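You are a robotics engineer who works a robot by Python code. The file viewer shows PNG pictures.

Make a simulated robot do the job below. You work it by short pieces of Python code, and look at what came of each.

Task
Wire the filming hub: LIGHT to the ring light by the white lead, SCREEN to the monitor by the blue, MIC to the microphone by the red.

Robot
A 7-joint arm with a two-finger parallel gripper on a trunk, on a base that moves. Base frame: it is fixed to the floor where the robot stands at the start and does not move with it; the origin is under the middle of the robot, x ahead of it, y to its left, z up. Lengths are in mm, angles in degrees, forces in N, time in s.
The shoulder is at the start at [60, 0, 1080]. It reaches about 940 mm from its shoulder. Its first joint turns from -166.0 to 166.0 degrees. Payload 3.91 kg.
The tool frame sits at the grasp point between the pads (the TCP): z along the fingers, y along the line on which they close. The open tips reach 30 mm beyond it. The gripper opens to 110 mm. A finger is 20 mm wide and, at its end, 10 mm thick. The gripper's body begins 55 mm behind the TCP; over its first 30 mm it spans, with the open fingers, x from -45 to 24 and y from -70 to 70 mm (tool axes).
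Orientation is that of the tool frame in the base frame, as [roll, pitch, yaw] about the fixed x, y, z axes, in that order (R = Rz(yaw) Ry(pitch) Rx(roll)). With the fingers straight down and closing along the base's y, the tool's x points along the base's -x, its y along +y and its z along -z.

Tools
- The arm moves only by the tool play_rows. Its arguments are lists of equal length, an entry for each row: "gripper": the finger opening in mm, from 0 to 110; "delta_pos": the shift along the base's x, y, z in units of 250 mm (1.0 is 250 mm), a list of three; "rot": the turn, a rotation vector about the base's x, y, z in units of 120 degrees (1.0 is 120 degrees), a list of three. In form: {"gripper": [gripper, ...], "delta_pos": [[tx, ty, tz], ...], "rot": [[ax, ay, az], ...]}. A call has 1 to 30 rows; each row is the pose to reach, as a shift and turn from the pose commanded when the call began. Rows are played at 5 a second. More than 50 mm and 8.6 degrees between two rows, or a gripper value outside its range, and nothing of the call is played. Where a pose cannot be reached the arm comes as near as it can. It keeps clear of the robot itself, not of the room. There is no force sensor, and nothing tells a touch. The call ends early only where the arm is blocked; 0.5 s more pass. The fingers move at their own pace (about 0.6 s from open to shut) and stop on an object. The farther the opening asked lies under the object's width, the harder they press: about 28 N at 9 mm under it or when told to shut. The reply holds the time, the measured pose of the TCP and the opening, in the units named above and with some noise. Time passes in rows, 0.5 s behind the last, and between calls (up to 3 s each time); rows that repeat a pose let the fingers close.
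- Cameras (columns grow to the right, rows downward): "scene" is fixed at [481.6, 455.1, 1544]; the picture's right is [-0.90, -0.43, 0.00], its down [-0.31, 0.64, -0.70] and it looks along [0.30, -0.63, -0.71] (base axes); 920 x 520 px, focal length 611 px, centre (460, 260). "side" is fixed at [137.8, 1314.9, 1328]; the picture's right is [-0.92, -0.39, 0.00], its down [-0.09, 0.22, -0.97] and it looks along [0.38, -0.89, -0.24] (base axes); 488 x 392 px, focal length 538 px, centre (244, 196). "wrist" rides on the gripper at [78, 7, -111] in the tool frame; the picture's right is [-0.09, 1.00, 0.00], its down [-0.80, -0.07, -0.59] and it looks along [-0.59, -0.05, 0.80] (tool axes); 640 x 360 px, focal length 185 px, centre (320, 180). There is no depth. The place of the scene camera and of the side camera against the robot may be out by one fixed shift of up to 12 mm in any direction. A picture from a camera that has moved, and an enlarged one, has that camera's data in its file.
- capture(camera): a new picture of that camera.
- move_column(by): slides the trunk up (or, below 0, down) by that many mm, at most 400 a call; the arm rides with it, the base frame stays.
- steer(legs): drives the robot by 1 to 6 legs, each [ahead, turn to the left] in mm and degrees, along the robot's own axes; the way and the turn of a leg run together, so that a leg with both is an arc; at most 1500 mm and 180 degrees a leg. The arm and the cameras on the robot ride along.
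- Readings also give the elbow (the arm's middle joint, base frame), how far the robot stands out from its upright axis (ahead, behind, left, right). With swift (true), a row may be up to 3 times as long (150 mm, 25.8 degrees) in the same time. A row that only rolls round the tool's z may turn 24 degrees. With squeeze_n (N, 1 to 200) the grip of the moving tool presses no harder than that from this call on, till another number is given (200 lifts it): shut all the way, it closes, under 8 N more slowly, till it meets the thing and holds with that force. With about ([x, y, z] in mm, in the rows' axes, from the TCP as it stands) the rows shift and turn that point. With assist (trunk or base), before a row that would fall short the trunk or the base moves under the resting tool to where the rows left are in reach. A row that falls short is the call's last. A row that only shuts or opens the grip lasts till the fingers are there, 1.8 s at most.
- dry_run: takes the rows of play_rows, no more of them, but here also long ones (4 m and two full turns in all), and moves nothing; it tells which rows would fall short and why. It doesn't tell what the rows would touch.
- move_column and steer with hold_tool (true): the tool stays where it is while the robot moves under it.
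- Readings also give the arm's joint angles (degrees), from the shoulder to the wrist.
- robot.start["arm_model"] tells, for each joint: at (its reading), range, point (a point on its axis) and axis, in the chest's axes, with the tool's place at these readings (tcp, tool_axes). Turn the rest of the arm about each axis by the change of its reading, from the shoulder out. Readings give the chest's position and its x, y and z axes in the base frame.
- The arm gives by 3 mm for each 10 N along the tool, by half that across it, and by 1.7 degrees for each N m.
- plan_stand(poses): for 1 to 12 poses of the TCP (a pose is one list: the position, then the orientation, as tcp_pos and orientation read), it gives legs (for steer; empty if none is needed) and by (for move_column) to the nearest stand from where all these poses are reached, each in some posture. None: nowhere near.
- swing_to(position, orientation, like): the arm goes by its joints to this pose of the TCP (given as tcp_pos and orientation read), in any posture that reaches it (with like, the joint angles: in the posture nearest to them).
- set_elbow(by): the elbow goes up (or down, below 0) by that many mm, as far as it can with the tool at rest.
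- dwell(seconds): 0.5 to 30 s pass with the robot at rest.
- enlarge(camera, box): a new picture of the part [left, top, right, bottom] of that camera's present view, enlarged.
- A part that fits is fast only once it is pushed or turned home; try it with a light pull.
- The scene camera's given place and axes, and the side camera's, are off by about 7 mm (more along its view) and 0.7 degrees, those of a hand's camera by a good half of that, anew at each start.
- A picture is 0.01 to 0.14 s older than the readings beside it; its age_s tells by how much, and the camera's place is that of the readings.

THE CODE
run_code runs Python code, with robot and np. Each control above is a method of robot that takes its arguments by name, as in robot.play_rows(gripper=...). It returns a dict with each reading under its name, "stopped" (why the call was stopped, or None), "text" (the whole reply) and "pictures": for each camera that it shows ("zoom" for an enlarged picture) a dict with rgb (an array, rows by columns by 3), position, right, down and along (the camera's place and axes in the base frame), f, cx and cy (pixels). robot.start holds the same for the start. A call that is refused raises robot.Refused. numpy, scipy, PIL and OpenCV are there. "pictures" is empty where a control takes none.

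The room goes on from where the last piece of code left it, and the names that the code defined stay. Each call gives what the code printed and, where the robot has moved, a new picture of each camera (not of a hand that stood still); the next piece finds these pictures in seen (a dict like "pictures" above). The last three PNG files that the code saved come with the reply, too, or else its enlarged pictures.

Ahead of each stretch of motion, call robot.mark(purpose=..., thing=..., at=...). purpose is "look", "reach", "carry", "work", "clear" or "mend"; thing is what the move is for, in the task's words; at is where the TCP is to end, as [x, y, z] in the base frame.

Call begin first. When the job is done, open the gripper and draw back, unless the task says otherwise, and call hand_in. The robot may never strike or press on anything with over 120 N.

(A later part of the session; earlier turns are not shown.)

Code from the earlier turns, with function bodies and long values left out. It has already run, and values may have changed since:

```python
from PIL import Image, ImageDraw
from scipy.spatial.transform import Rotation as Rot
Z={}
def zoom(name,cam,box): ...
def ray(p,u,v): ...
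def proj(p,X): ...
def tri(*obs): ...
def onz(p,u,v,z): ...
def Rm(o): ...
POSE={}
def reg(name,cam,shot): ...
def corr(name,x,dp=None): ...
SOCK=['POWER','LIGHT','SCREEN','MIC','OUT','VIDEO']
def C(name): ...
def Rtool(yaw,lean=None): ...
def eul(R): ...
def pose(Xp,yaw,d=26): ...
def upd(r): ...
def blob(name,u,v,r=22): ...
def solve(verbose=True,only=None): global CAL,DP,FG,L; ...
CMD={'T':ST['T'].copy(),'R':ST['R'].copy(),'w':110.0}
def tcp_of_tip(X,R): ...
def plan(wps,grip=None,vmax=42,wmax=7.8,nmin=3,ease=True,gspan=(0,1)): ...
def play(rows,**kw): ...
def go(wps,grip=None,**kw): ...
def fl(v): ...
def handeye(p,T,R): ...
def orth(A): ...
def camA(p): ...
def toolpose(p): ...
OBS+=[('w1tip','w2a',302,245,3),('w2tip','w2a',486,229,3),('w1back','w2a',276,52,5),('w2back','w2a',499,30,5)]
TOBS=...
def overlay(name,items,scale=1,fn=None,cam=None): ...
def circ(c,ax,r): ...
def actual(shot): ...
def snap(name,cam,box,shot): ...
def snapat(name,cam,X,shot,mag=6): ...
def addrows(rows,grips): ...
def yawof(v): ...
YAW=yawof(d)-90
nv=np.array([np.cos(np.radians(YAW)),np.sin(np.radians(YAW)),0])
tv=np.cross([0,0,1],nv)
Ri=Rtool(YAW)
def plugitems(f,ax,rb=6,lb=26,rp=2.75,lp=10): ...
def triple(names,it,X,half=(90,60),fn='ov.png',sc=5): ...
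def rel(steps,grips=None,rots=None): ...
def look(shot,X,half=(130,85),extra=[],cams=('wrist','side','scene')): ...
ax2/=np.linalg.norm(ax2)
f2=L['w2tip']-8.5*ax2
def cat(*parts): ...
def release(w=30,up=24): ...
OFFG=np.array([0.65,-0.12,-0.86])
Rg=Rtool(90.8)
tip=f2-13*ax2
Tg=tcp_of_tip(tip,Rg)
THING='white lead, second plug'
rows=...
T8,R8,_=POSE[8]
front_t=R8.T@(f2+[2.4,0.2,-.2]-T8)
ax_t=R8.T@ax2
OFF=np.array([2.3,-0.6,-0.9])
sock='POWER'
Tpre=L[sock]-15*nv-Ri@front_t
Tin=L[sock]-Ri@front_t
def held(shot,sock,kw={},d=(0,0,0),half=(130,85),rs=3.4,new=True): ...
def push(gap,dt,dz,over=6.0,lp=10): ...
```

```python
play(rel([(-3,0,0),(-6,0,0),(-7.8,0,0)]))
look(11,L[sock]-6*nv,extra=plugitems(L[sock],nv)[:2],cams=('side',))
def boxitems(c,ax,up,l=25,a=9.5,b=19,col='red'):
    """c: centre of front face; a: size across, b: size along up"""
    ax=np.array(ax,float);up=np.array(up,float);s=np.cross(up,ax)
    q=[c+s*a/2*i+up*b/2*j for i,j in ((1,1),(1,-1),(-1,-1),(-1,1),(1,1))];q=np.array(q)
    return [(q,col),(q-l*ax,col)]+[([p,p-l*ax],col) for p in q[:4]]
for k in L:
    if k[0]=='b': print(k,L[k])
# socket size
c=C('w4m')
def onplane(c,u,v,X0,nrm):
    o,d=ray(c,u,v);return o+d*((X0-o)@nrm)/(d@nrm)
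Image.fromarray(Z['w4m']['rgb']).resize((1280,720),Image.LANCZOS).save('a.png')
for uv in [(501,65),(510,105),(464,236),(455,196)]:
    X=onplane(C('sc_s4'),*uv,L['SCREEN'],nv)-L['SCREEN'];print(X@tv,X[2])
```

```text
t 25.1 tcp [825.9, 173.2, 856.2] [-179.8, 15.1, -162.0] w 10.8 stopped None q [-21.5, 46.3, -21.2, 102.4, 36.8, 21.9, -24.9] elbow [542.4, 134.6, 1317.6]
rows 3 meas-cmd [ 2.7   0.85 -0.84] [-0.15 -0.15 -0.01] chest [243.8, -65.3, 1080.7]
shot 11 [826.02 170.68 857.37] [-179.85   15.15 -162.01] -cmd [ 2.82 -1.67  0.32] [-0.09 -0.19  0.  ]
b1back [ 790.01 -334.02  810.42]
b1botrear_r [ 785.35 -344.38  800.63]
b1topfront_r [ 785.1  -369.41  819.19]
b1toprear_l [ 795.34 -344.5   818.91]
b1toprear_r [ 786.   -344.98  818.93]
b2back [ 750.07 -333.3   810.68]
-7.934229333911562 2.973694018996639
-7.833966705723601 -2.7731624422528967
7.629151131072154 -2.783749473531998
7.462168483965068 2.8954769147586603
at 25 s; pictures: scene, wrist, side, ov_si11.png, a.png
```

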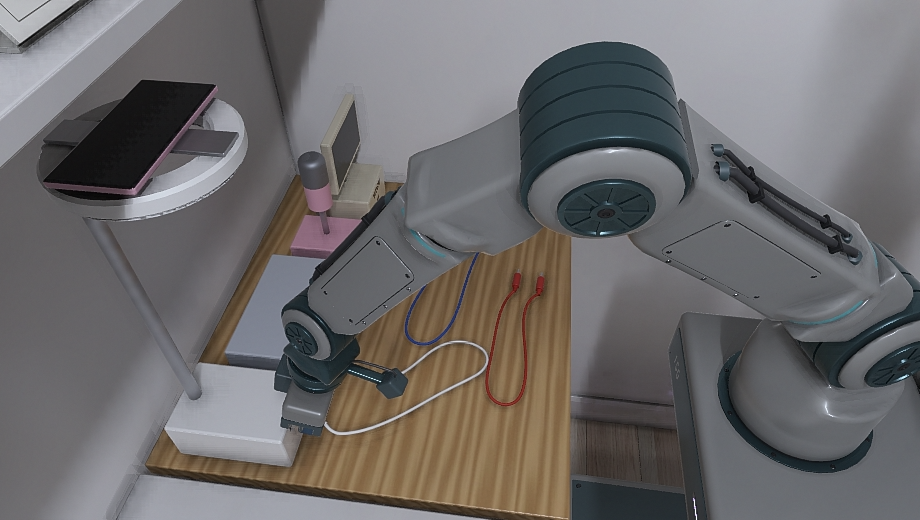

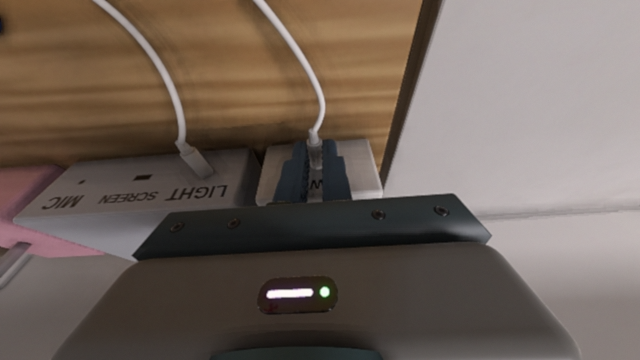

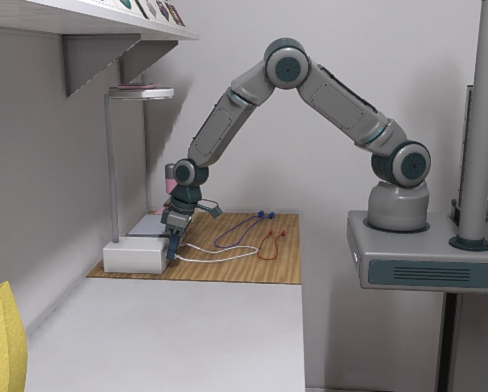

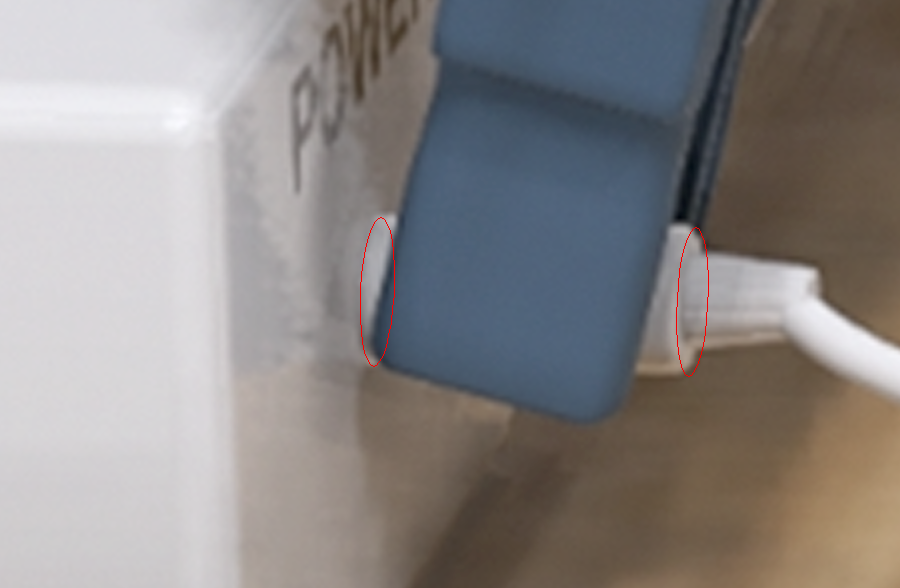

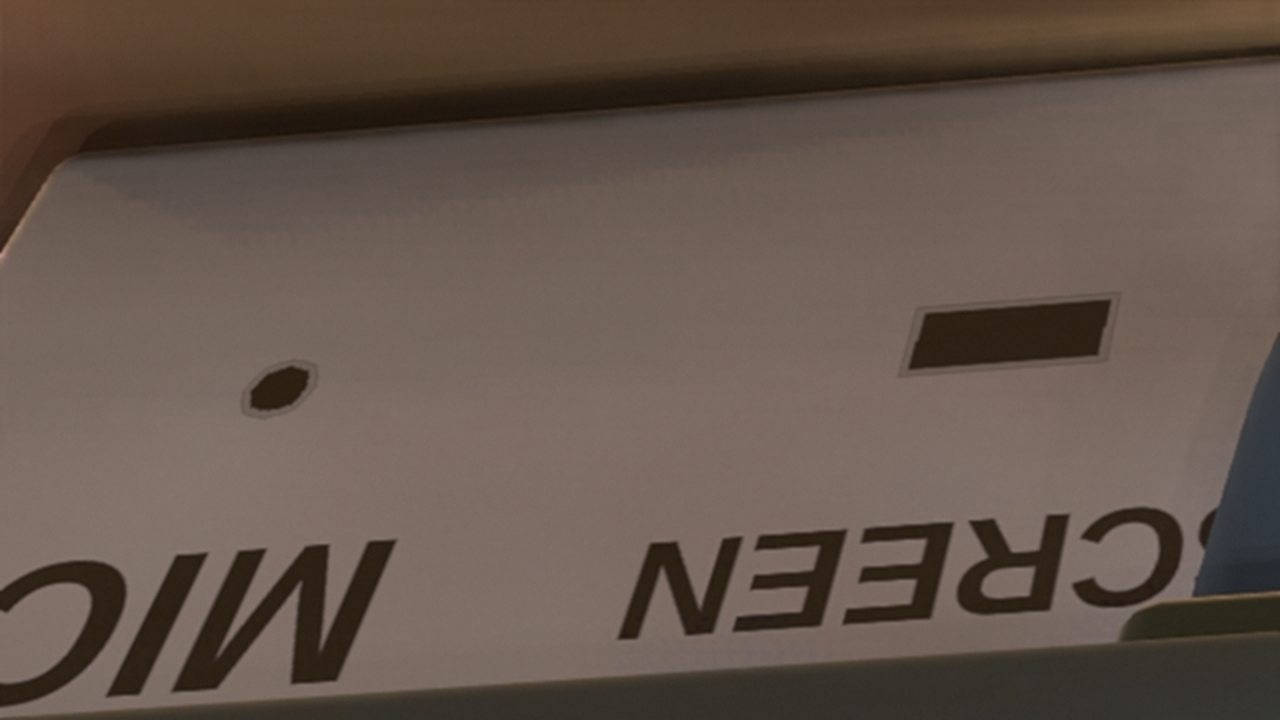

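```python
release()
OFF=np.array([2.0,-0.6,-0.6])
Rb=Rtool(-91);tipb=np.array([770.2,-357,810.0]);Tb=tcp_of_tip(tipb,Rb)
THING='blue lead, both plugs'
robot.mark(purpose='reach',thing=THING,at=fl(Tb))
rows=plan([(CMD['T']-45*nv-12*tv+[0,0,22],Rtool(YAW-6)),(np.array([770,-90,925.]),Rtool(-42)),(Tb-OFF+[0,25,55],Rtool(-86)),(Tb-OFF+[0,0,28],Rb)],grip=0,vmax=42,gspan=(.25,.8))
print(len(rows['gripper']),robot.dry_run(**rows)['text'])
play(rows)
snapat('w12','wrist',[770,-355,810],12,4.5);snapat('si12','side',[770,-355,820],12,8);snapat('sc12','scene',[770,-355,820],12)
```

```text
t 26.4 tcp [817.7, 170.9, 882.1] [-179.8, 15.2, -162.0] w 30.6 stopped None q [-23.1, 43.1, -22.9, 104.4, 35.4, 23.3, -23.8] elbow [525.7, 129.1, 1335.8]
rows 3 meas-cmd [0.41 0.47 1.87] [-0.12 -0.25 -0.01] chest [243.8, -65.2, 1080.7]
17 every row is in reach
t 30.2 tcp [768.9, -349.1, 866.5] [-179.8, 15.2, 88.9] w 0.0 stopped None q [9.3, 59.6, -53.5, 98.9, 50.2, 40.3, 26.9] elbow [641.9, -29.4, 1251.7]
rows 17 meas-cmd [ 0.56 -0.46 -1.08] [-0.2   0.2  -0.15] chest [244.1, -66.1, 1080.2]
shot 12 [ 770.56 -349.31  865.33] [-179.89   15.13   88.94] -cmd [ 2.22 -0.67 -2.25] [-0.13  0.11 -0.09]
at 30 s; pictures: scene, wrist, side, 113_zoom.png, 114_zoom.png, 115_zoom.png
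```

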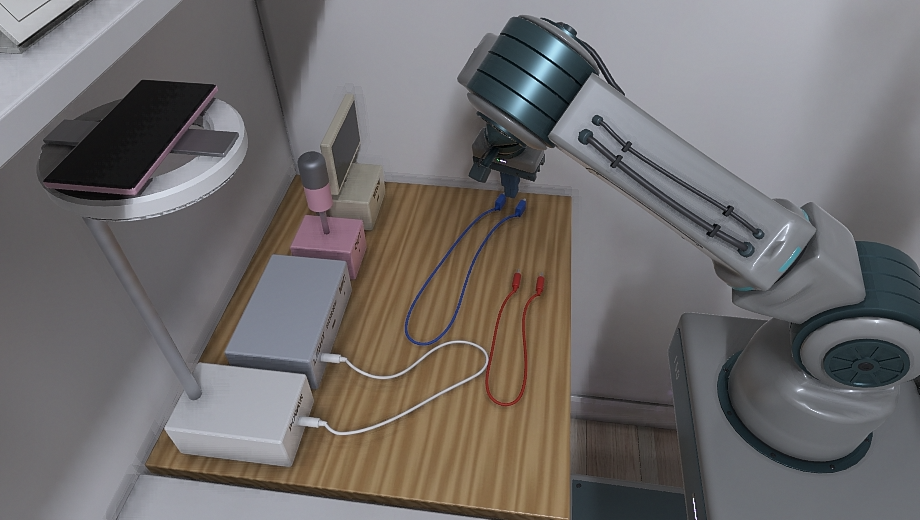

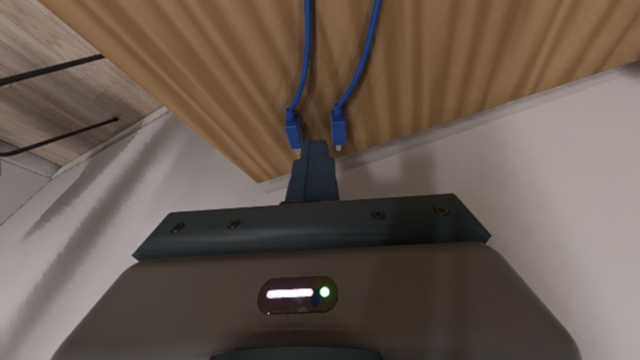

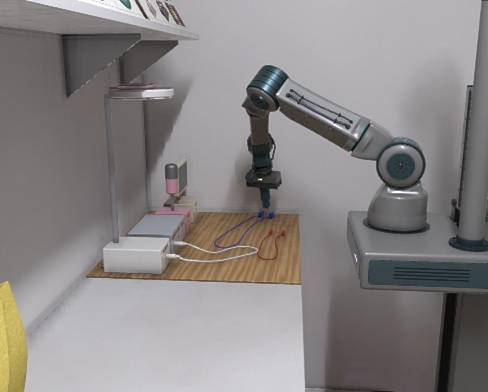

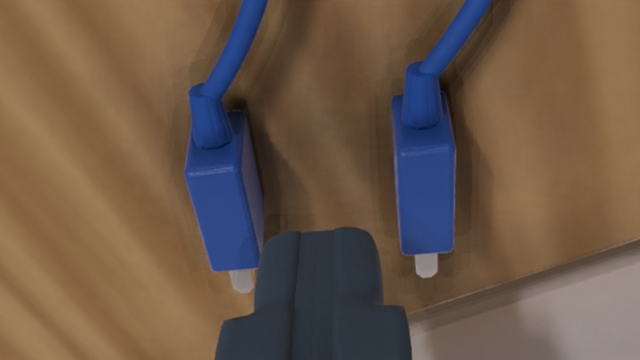

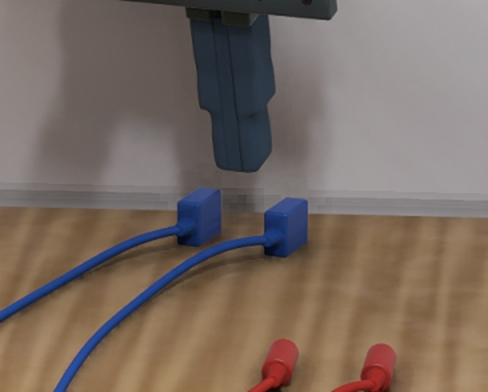

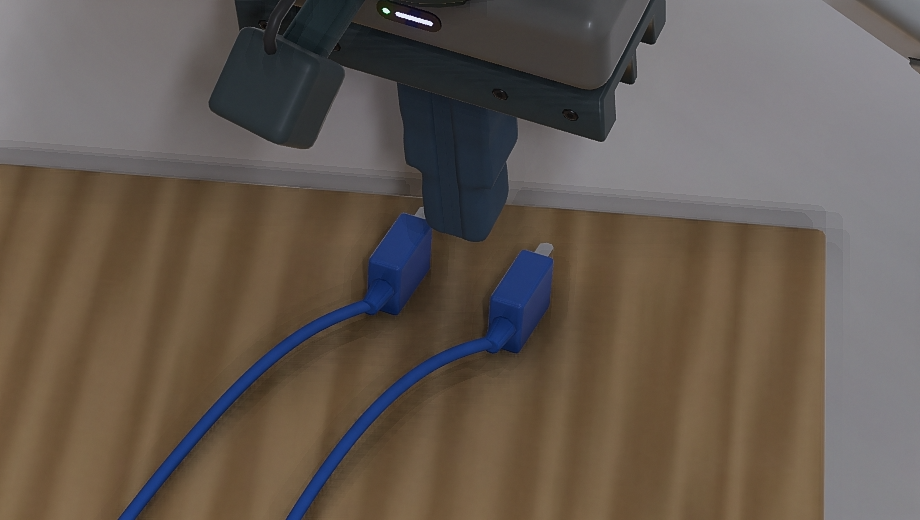

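```python
OBS+=[('b1toprear_r','w12',397,153,3),('b1toprear_l','w12',453,149,3),('b1topfront_r','w12',403,254,3),('b1botrear_r','w12',392,97,3),
      ('b2back','w12',203,93,4),('b1back','w12',420,70,4)]
TOBS+=[(1,1,0,'sc12',460,237,3),(1,1,0,'si12',229,171,2)]
solve(only=[k for k in L if k[0]=='b']+SOCK);print(DP[12],actual(12)[0]-CMD['T'])
c=C('w12')
for nm,q in (('b1',[(396,152),(454,148),(453,251),(402,254)]),('b2',[(185,175),(238,168),(258,268),(212,271)])):
    X=np.array([onz(c,*uv,818.9) for uv in q]);print(nm,X[:,:2].ravel(),X.mean(0),yawof(X[2]+X[3]-X[0]-X[1]))
print([onz(c,*uv,816) for uv in ((427,277),(243,293))])
print('table edge',[onz(c,*uv,799.4) for uv in ((412,314),(638,241))])
```

```text
finger -1 1 wrR [0.39 4.08]
finger 1 1 sc12 [-8.23 -0.3 ]
finger 1 1 si12 [5.64 0.35]
cost 27.656776083914835
[[ 0.36  2.91  6.36 -0.06 -0.33  0.05]
 [-1.62  3.41  3.95 -0.28 -0.07  0.01]
 [ 3.3   2.08  7.62 -0.11  0.08  0.16]] [-0.26  0.58  0.09 -0.   -3.19 -3.53]
LIGHT [877.19  83.36 830.44] [0.44 0.34 0.78]
MIC [914.3  -30.9  830.45] [0.47 0.39 0.78]
OUT [ 943.77 -121.43  830.44] [0.53 0.53 0.79]
POWER [846.1  178.74 830.52] [0.43 0.36 0.77]
SCREEN [895.74  26.31 830.45] [0.45 0.35 0.78]
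VIDEO [ 985.54 -249.97  830.42] [0.63 0.64 0.79]
b1back [ 790.51 -333.94  809.84] [0.64 1.15 1.32]
b1botrear_r [ 785.77 -344.38  800.07] [0.59 1.11 1.32]
b1topfront_r [ 785.38 -368.79  818.88] [0.63 1.43 1.41]
b1toprear_l [ 795.86 -344.92  818.12] [0.61 1.22 1.37]
b1toprear_r [ 785.86 -343.96  819.15] [0.59 1.18 1.34]
b2back [ 750.84 -333.97  809.5 ] [0.57 1.01 1.22]
[-0.09 -0.09  0.13 -0.01  0.01  0.  ] [ 2.13 -0.76 -2.12]
b1 [ 785.41 -343.94  795.93 -344.38  795.72 -368.83  785.31 -368.33] [ 790.59 -356.37  818.9 ] -90.36564299339211
b2 [ 746.23 -344.16  756.26 -343.84  755.43 -368.38  745.82 -367.99] [ 750.94 -356.09  818.9 ] -91.47703545499324
[array([ 790.43, -378.04,  816.  ]), array([ 750.26, -377.66,  816.  ])]
table edge [array([ 787.34, -405.76,  799.4 ]), array([ 840.85, -388.46,  799.4 ])]
at 30 s; pictures: none, as the robot has not moved
```

```python
Ta,Ra=actual(12);tipnow=Ta+Ra[:,2]*30;d=np.array([770.75,-356.5,807.5])-tipnow;print(d)
robot.mark(purpose='work',thing='blue lead, lay both plugs flat',at=fl(Ta+d+[0,0,5.5]))
st=[(d*.3,0),(d*.7,0),(d*.95,4),(d,8),(d+[0,0,.6],14),(d+[0,0,1.8],20),(d+[0,0,3],26),(d+[0,0,4.3],32),(d+[0,0,5.6],38)]
play({'gripper':[float(g) for _,g in st],'delta_pos':[(p/250).tolist() for p,_ in st],'rot':[[0,0,0]]*len(st)})
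snapat('w13','wrist',[770,-352,805],13,3.5);snapat('si13','side',[770,-355,820],13,8);snapat('sc13','scene',[770,-355,820],13)
```

```text
[  0.49   0.73 -29.  ]
t 32.3 tcp [771.1, -347.1, 843.7] [-179.8, 15.2, 89.0] w 37.9 stopped None q [10.0, 61.6, -51.9, 98.7, 52.2, 38.6, 26.0] elbow [645.0, -31.3, 1241.6]
rows 9 meas-cmd [ 2.27  0.81 -0.47] [-0.2   0.2  -0.05] chest [244.0, -66.1, 1079.9]
shot 13 [ 771.15 -347.84  842.27] [-179.81   15.21   89.07] -cmd [ 2.32  0.07 -1.9 ] [-0.2   0.19  0.02]
at 32 s; pictures: scene, wrist, side, 120_zoom.png, 121_zoom.png, 122_zoom.png
```

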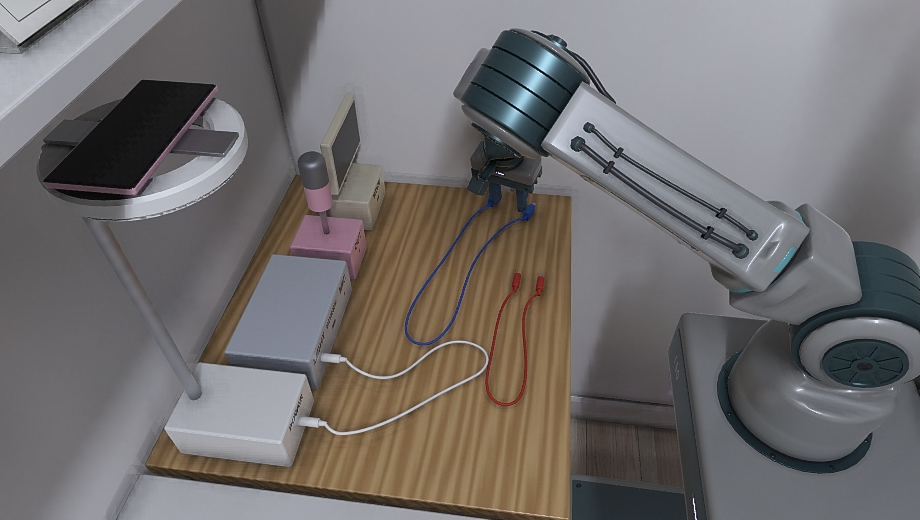

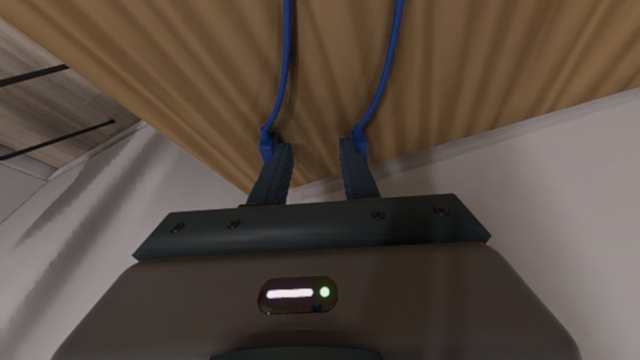

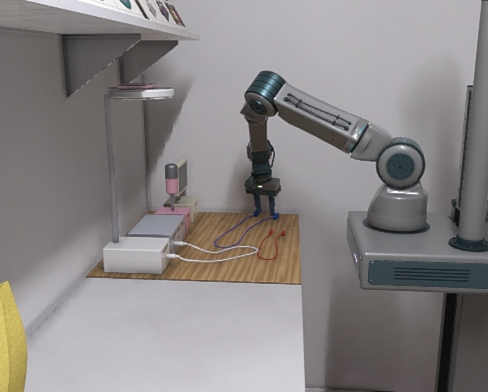

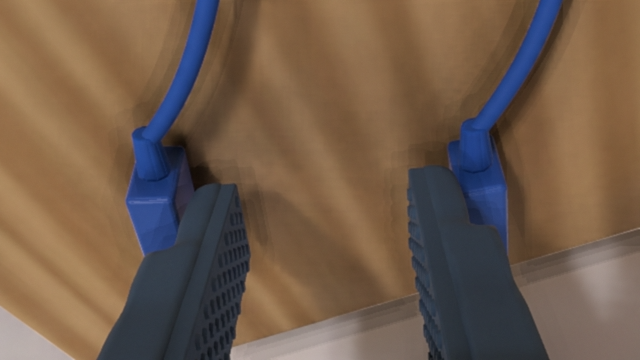

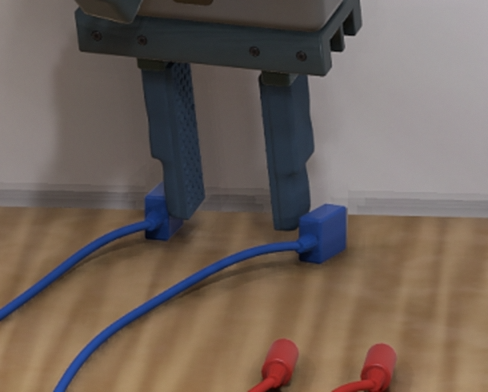

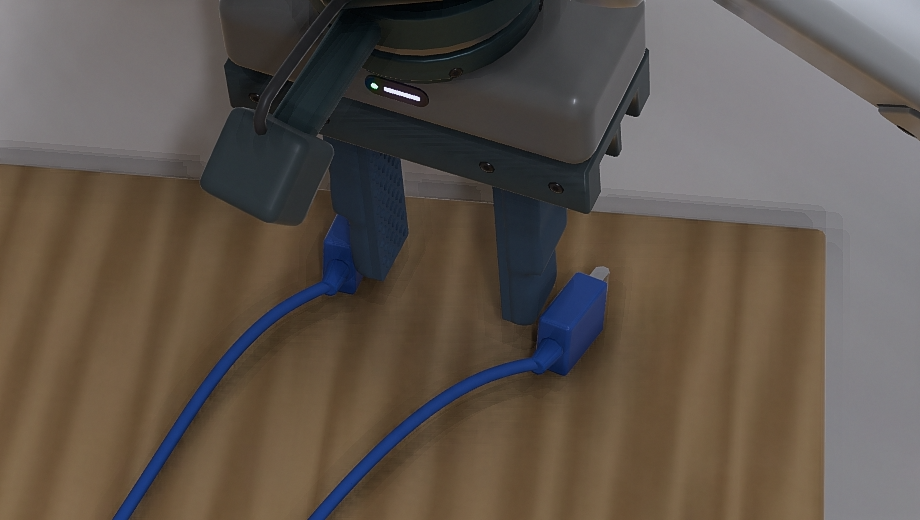

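```python
c=C('w13')
print('b2 top rear',[onz(c,*uv,818.9) for uv in ((126,202),(174,198))],'front outer',onz(c,143,255,818.9),'bot',[onz(c,*uv,799.6) for uv in ((185,147),)])
print('b1 top rear',[onz(c,*uv,818.9) for uv in ((464,191),(506,186))],'front outer',onz(c,508,255,818.9),'bot',[onz(c,*uv,799.6) for uv in ((449,143),)])
c=C('sc13');print('b2 scene',[onz(c,*uv,818.9) for uv in ((539,323),(569,332),(607,282),(576,272))])
def dirv(y): return np.array([np.cos(np.radians(y)),np.sin(np.radians(y)),0])
UP=np.array([0,0,1.])
T,R=actual(13)
it=boxitems(np.array([733.5,-368.5,809.4]),dirv(-91),UP,l=25,a=10,b=20)+boxitems(np.array([805,-368.5,809.4]),dirv(-90.4),UP,l=25,a=10,b=20)
for s in(1,-1): it+=[([T+R@np.array([x,s*(19+y),z]) for x,y,z in ((10,0,0),(10,0,30),(10,10,30),(10,10,0))],'lime')]
triple(['w13','si13','sc13'],it,np.array([770,-350,812]),half=(200,130))
```

```text
b2 top rear [array([ 728.85, -341.68,  818.9 ]), array([ 739.47, -341.84,  818.9 ])] front outer [ 726.85 -358.19  818.9 ] bot [array([ 739.04, -343.05,  799.6 ])]
b1 top rear [array([ 801.98, -347.55,  818.9 ]), array([ 810.95, -347.25,  818.9 ])] front outer [ 813.52 -369.22  818.9 ] bot [array([ 801.21, -349.38,  799.6 ])]
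b2 scene [array([ 738.37, -338.82,  818.9 ]), array([ 728.81, -338.83,  818.9 ]), array([ 726.67, -365.14,  818.9 ]), array([ 736.81, -365.51,  818.9 ])]
at 32 s; pictures: ov_w13.png, ov_si13.png, ov_sc13.png
```

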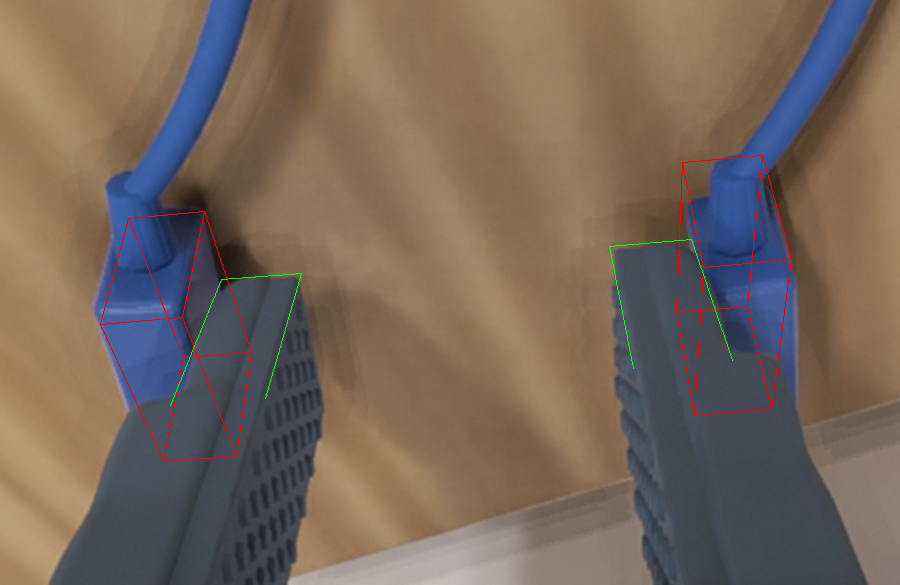

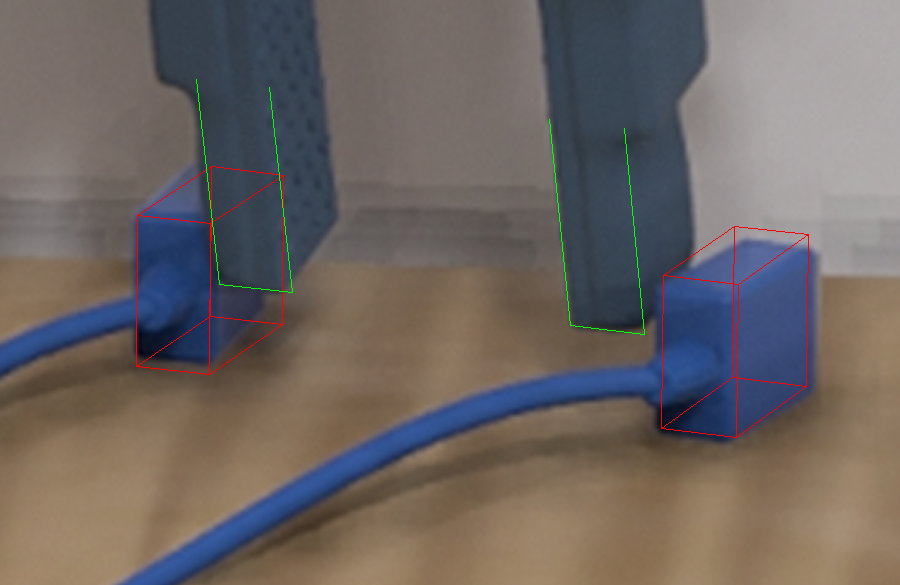

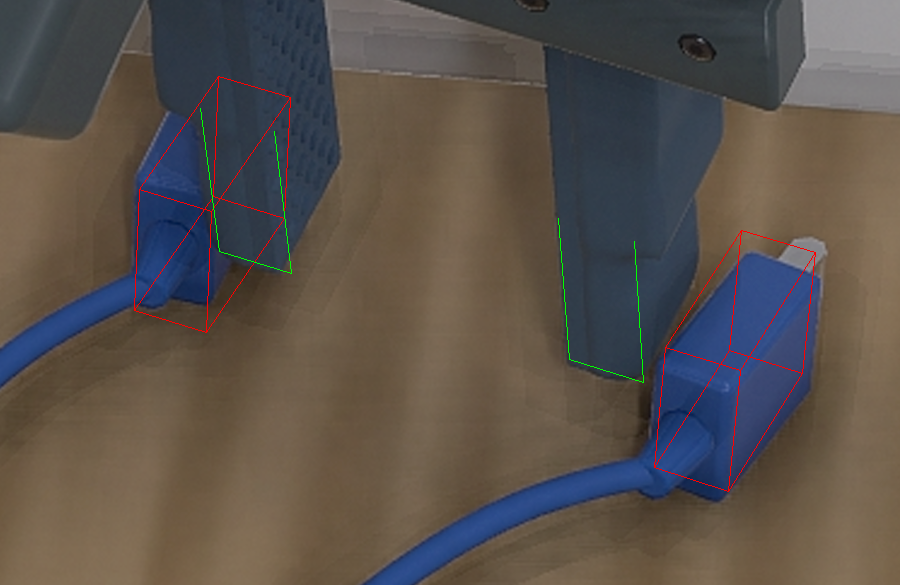

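```python
it=boxitems(np.array([732.0,-365.6,809.4]),dirv(-94.5),UP,l=25.5,a=10,b=20)+boxitems(np.array([808.4,-373.2,809.4]),dirv(-84.5),UP,l=25.5,a=10,b=20)
triple(['w13','si13','sc13'],it,np.array([790,-352,812]),half=(130,85))
```

```text
at 32 s; pictures: ov_w13.png, ov_si13.png, ov_sc13.png
```

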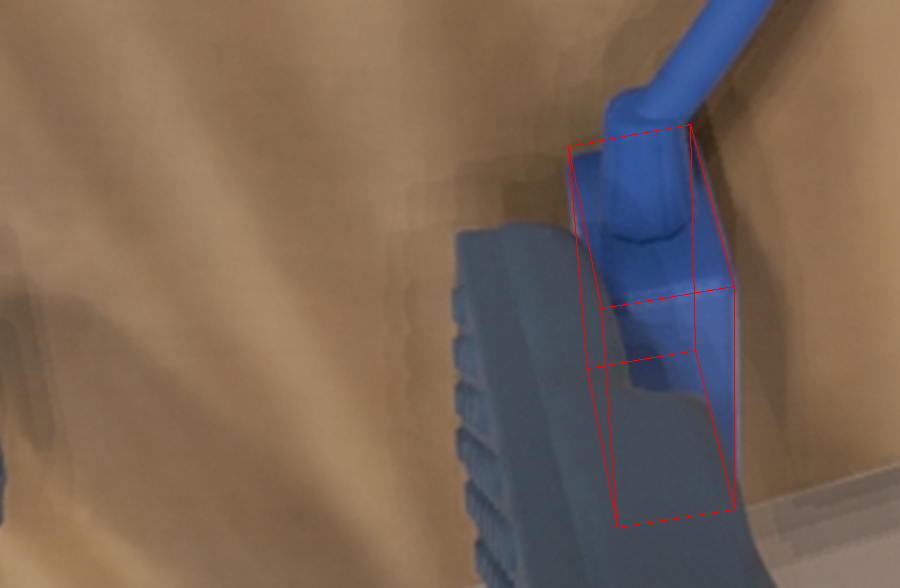

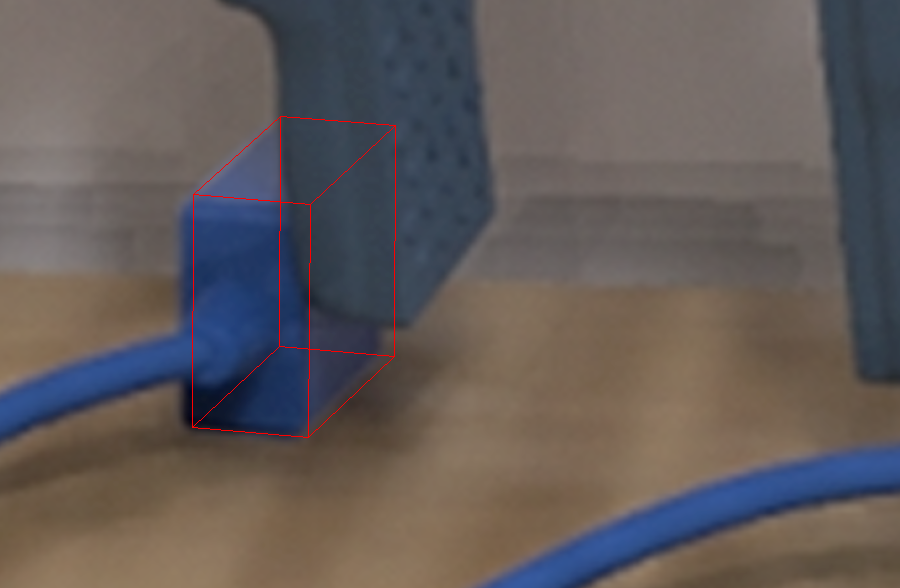

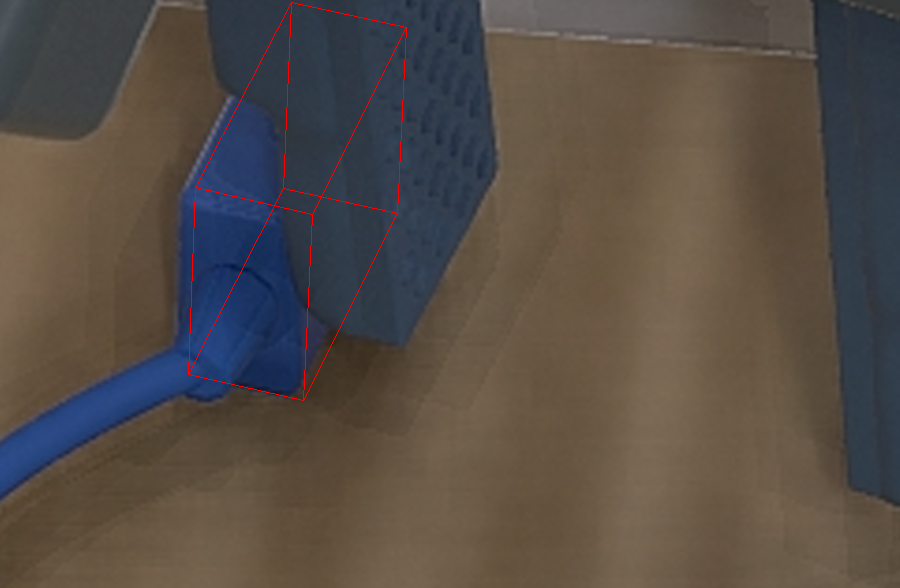

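```python
OFF=np.array([2.2,-0.4,-1.6]);ZT=799.5
def tiprows(rear,yaw,side,w,first):
    """tip a standing plug with the pad of finger `side` (+1: tool +y)"""
    R=Rtool(yaw);ax=dirv(yaw);s=R[:,1]*side
    c0=np.array([rear[0],rear[1],ZT])+8*ax+5*s
    corner=R@np.array([10,side*w/2,30])
    Tof=lambda d,h:c0-d*s+UP*h-corner-OFF
    arc=[(-1.5,11.8),(0.6,13),(2.7,15.3),(5,17),(7.5,18.3),(10.5,19),(14,19),(17,19)]
    def arcrows():
        return {'gripper':[float(w)]*len(arc),'delta_pos':[((Tof(d,h)-CMD['T'])/250).tolist() for d,h in arc],'rot':[[0,0,0]]*len(arc)}
    return Tof,R,arcrows
Tof,R,arcrows=tiprows((806.7,-347.8),-84,1,38,None)
THING='blue lead, first plug'
robot.mark(purpose='mend',thing='blue lead, lay the first plug flat',at=fl(Tof(17,19)+OFF))
rows=cat(lambda:plan([(CMD['T']+[1,0,14],CMD['R']),(Tof(-4,26),R),(Tof(-4,11.5),R)],vmax=12),arcrows)
play(rows)
snapat('w14','wrist',[790,-352,805],14,4.5);snapat('si14','side',[780,-355,815],14,8);snapat('sc14','scene',[780,-355,815],14)
```

```text
t 36.0 tcp [776.9, -359.9, 851.4] [179.9, 15.1, 95.9] w 37.9 stopped None q [12.7, 60.0, -50.2, 97.6, 51.7, 37.5, 18.1] elbow [644.4, -47.3, 1245.7]
rows 16 meas-cmd [ 2.2   0.58 -0.27] [-0.09 -0.11 -0.07] chest [244.1, -66.0, 1080.1]
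shot 14 [ 777.1  -360.18  849.85] [-179.98   15.04   95.98] -cmd [ 2.4   0.3  -1.81] [-0.04  0.02 -0.03]
at 36 s; pictures: scene, wrist, side, 127_zoom.png, 128_zoom.png, 129_zoom.png
```

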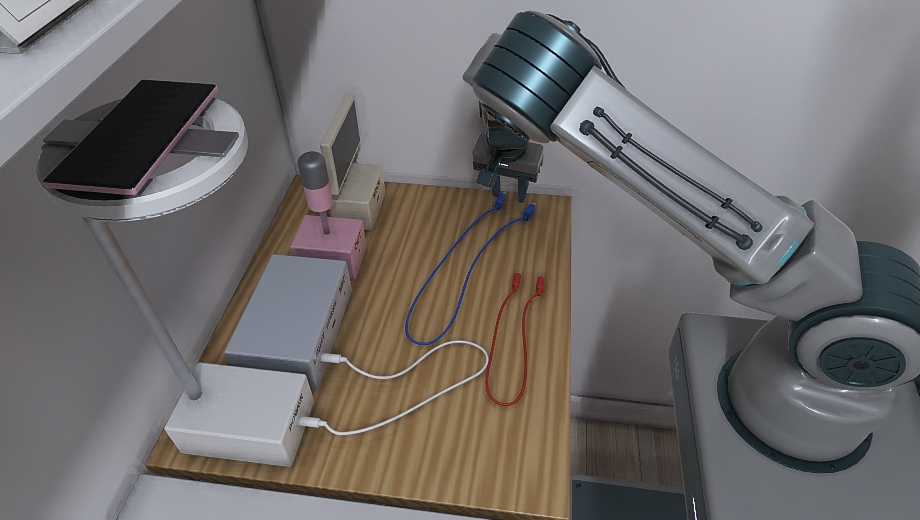

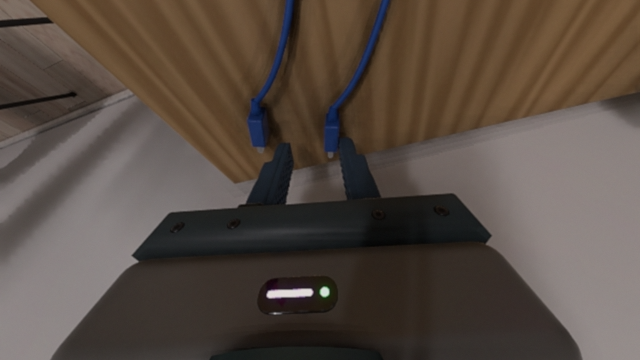

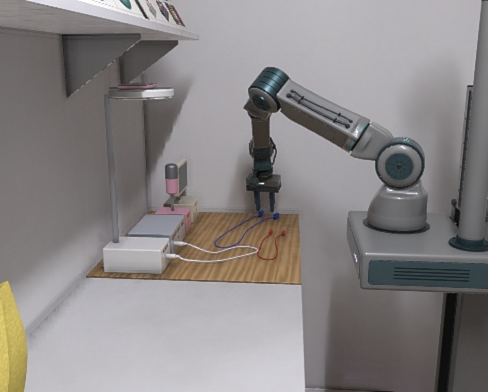

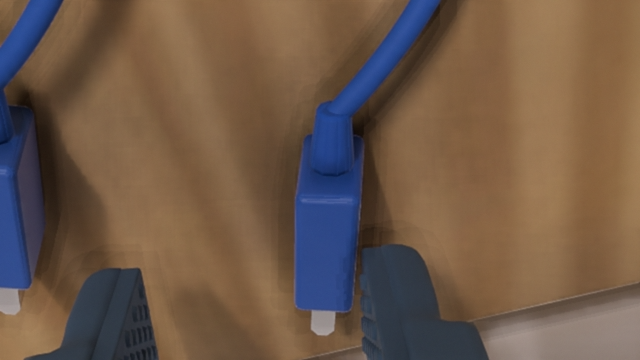

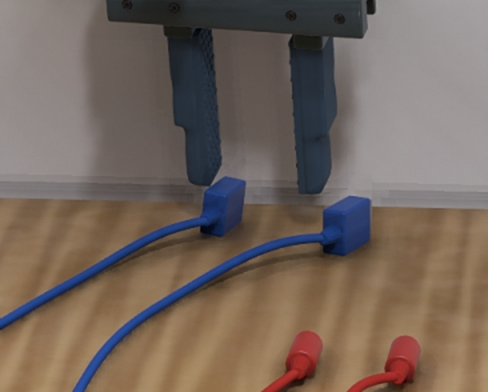

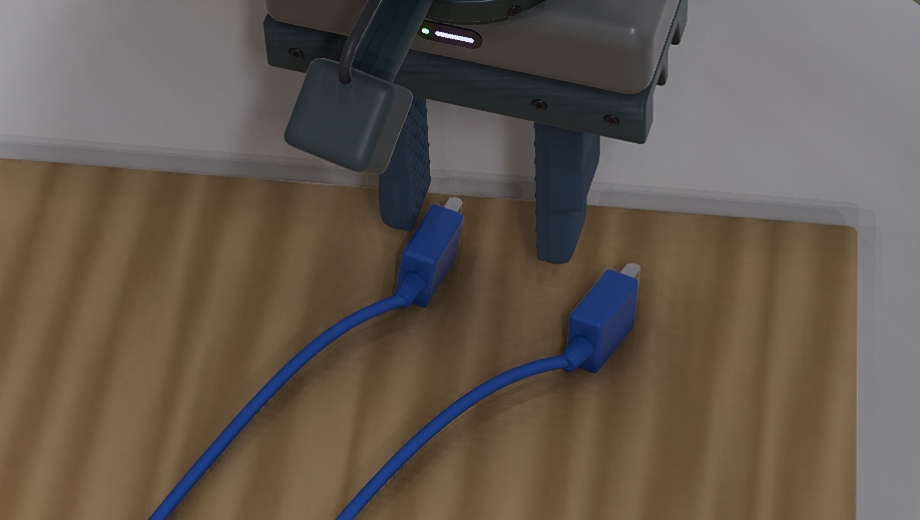

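```python
def upv(yaw,roll):
    # roll>0: top goes to the plug's right (seen from behind)
    return Rot.from_rotvec(dirv(yaw)*np.radians(roll)).apply(UP)
c=C('w14')
print([onz(c,*uv,z) for uv,z in (((296,200),818.3),((360,204),819.5),((352,311),819.5),((296,307),818.3),((304,136),799.6),((364,138),801))])
T,R=actual(14)
it=boxitems(np.array([791.3,-373,809.7]),dirv(-92),upv(-92,7),l=25.5,a=10,b=19)
it+=[([T+R@np.array([x,19,z]) for x,z in ((10,10),(10,30),(-10,30),(-10,10))],'lime')]
snapat('w14b','wrist',[792,-358,815],14,8)
triple(['w14b','si14','sc14'],it,np.array([792,-355,812]),half=(100,65))
```

```text
[array([ 783.79, -345.74,  818.3 ]), array([ 794.23, -345.64,  819.5 ]), array([ 795.07, -369.33,  819.5 ]), array([ 784.69, -369.4 ,  818.3 ]), array([ 785.95, -345.67,  799.6 ]), array([ 796.51, -345.15,  801.  ])]
at 36 s; pictures: ov_w14b.png, ov_si14.png, ov_sc14.png
```

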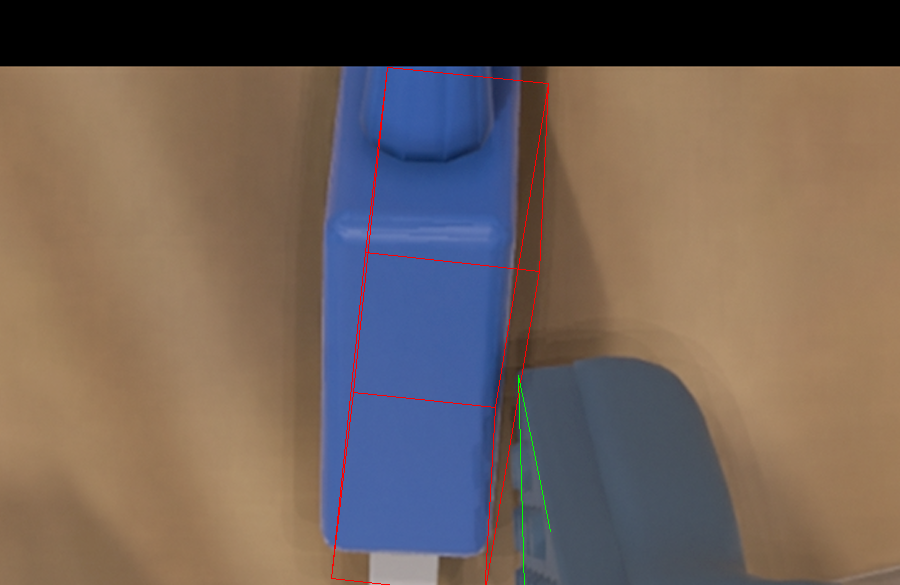

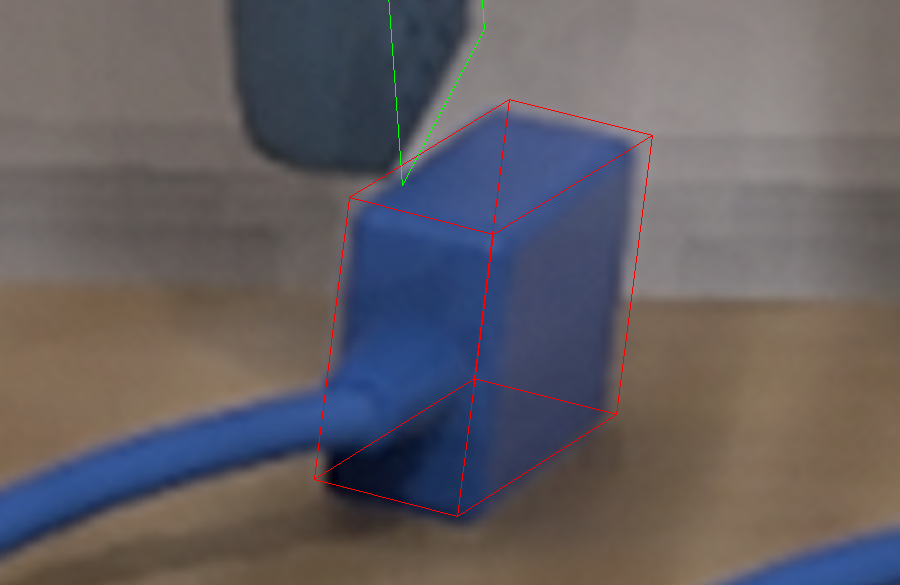

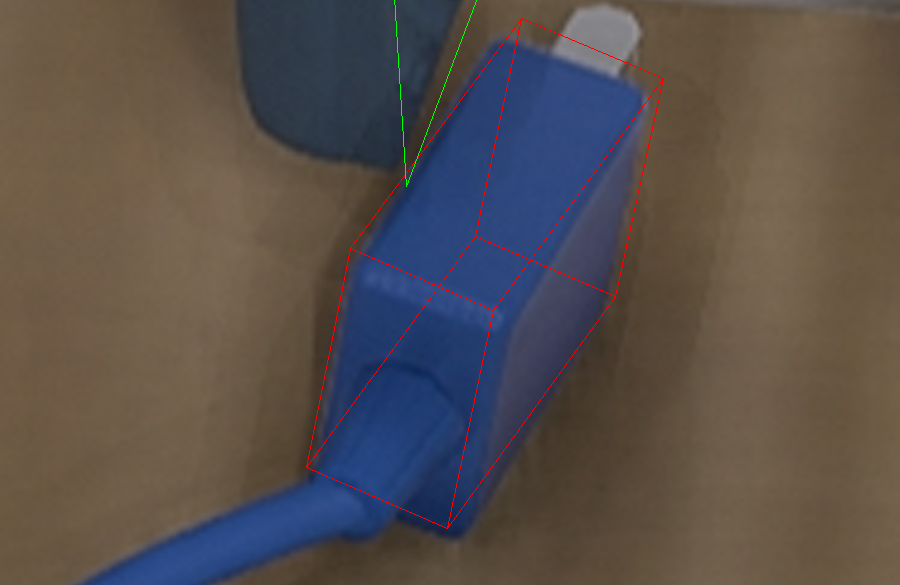

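```python
WALL0=np.array([787.34,-405.76,0])
def wallclear(T,R):
    pts_=[(x,y,z) for x in(-24,24) for y in(-70,70) for z in(-55,-110)]+[(-45,y,z) for y in(-22,22) for z in(-68,-110)]+[(x,y,30) for x in(-10,10) for y in (-30,30)]
    return min((T+R@np.array(p,float)-WALL0)@tv for p in pts_)
OFF=np.array([2.3,0,-1.2])
def pivot_pose(rear,yaw,side,w,back=10.5):
    """side: tool-y sign of the finger that presses; the plug falls to that side. Tof(x,h): pad corner x mm beyond the pivot edge, h above the table"""
    R=Rtool(yaw);ax=dirv(yaw);s=R[:,1]*side
    c0=np.array([rear[0],rear[1],ZT])+back*ax+5*s
    corner=R@np.array([10,side*w/2,30])
    return (lambda x,h:c0+x*s+UP*h-corner-OFF),R
Tof,R=pivot_pose((791.0,-345.3),-89,-1,24)
print(wallclear(Tof(-3.5,24)+OFF,R),wallclear(CMD['T']+OFF,CMD['R']))
robot.mark(purpose='mend',thing='blue lead, lay the first plug flat',at=fl(Tof(19,3)+OFF))
go([(CMD['T']+[2,0,5],CMD['R']),(Tof(-3.5,24),R)],grip=24,vmax=12,gspan=(.3,1))
snapat('w15','wrist',[790,-352,810],15,6);snapat('si15','side',[785,-355,815],15,8);snapat('sc15','scene',[785,-355,815],15)
T,R_=actual(15)
it=boxitems(np.array([791.0,-345.3,809.0])+25*dirv(-89),dirv(-89),UP,l=25,a=10,b=19)
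it+=[([T+R_@np.array([x,-12,z]) for x,z in ((10,10),(10,30),(-10,30),(-10,10))],'lime')]
triple(['w15','si15','sc15'],it,np.array([790,-355,814]),half=(110,72))
```

```text
10.311334954246892 16.39730914210878
t 37.6 tcp [801.3, -356.7, 854.8] [-179.9, 15.0, 90.8] w 23.4 stopped None q [11.3, 63.3, -52.9, 91.8, 50.2, 42.9, 28.0] elbow [649.4, -40.2, 1229.4]
rows 4 meas-cmd [ 1.89  0.81 -1.47] [-0.    0.1  -0.23] chest [244.0, -66.1, 1080.1]
shot 15 [ 799.88 -357.9   855.16] [-179.92   15.09   90.84] -cmd [ 0.47 -0.39 -1.11] [-0.1   0.07 -0.18]
at 38 s; pictures: scene, wrist, side, ov_w15.png, ov_si15.png, ov_sc15.png
```

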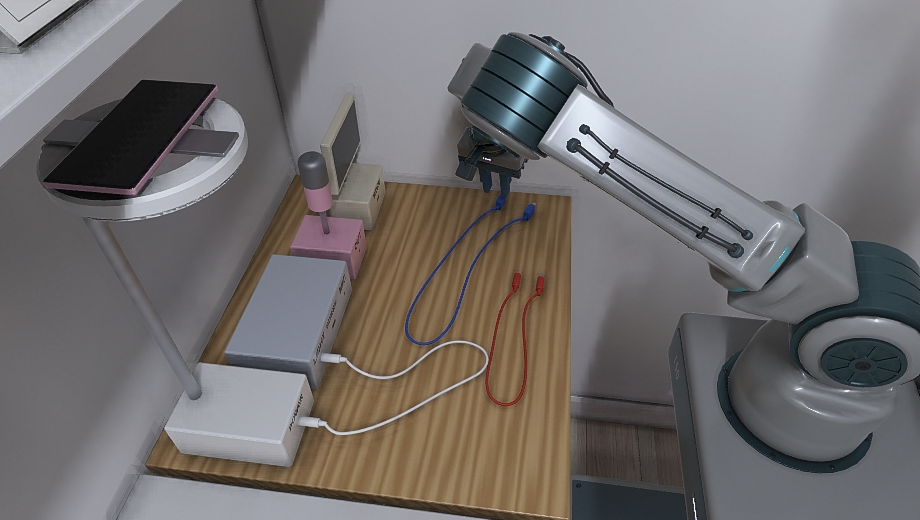

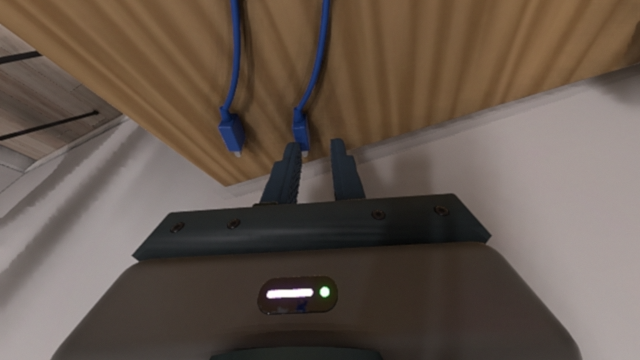

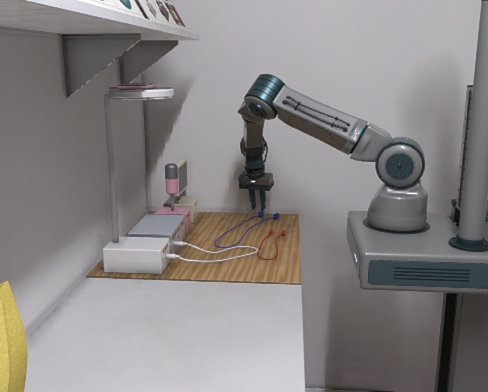

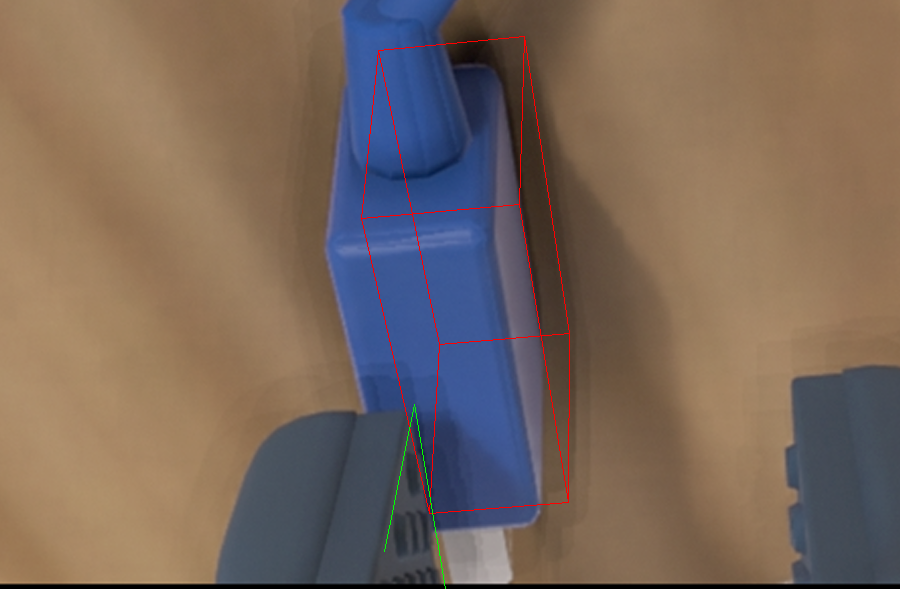

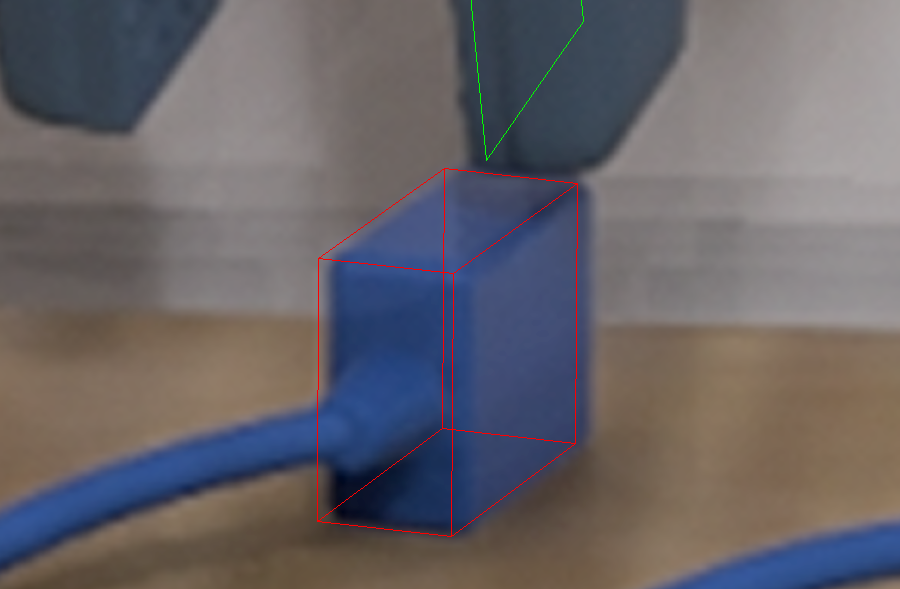

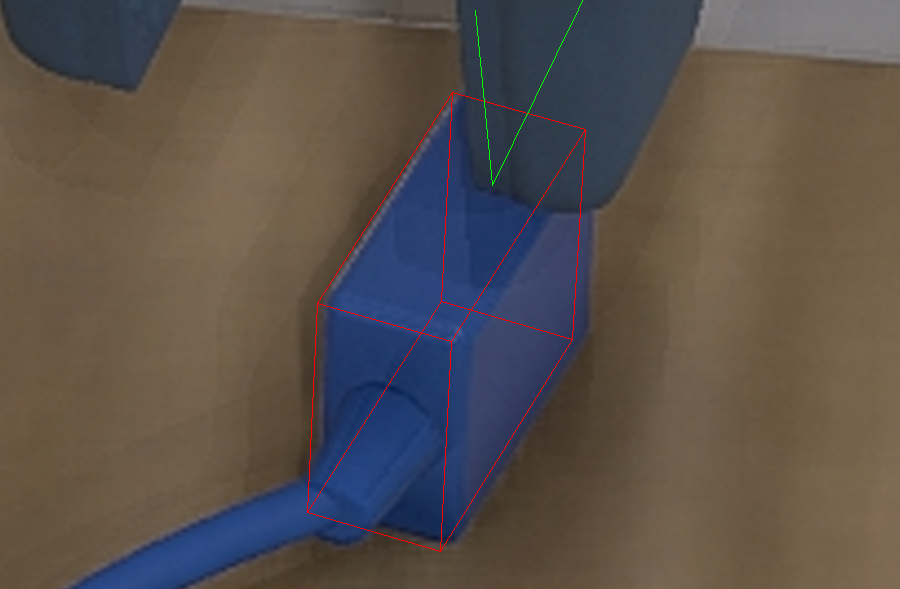

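```python
OFF=np.array([2.2,0,-1.6])
Tof,R=pivot_pose((790.1,-345.8),-89,-1,24,back=10.2)
ARC=[(-3.5,20),(-3.4,17.6),(-1,17.7),(2.8,17.5),(6.6,16.5),(10,14.7),(13,12.2),(15.3,9.3),(17,6.4),(18.6,4.2),(19.6,3.5)]
def arcrows2(Tof,w,arc=ARC): return {'gripper':[float(w)]*len(arc),'delta_pos':[((Tof(d,h)-CMD['T'])/250).tolist() for d,h in arc],'rot':[[0,0,0]]*len(arc)}
play(arcrows2(Tof,24))
snapat('w16','wrist',[778,-352,805],16,6);snapat('si16','side',[775,-355,812],16,8);snapat('sc16','scene',[775,-355,812],16)
triple(['w16','si16','sc16'],[],np.array([778,-350,808]),half=(130,85))
```

```text
t 40.1 tcp [776.1, -358.6, 835.7] [-179.9, 15.0, 91.0] w 23.4 stopped None q [12.4, 62.5, -50.3, 96.5, 52.2, 38.0, 23.9] elbow [649.6, -47.0, 1236.1]
rows 11 meas-cmd [ 0.59 -0.49 -0.47] [-0.    0.1  -0.03] chest [244.1, -66.1, 1080.1]
shot 16 [ 777.4  -359.56  834.9 ] [-179.86   15.06   91.03] -cmd [ 1.88 -1.44 -1.27] [-0.06  0.13 -0.01]
at 40 s; pictures: scene, wrist, side, ov_w16.png, ov_si16.png, ov_sc16.png
```

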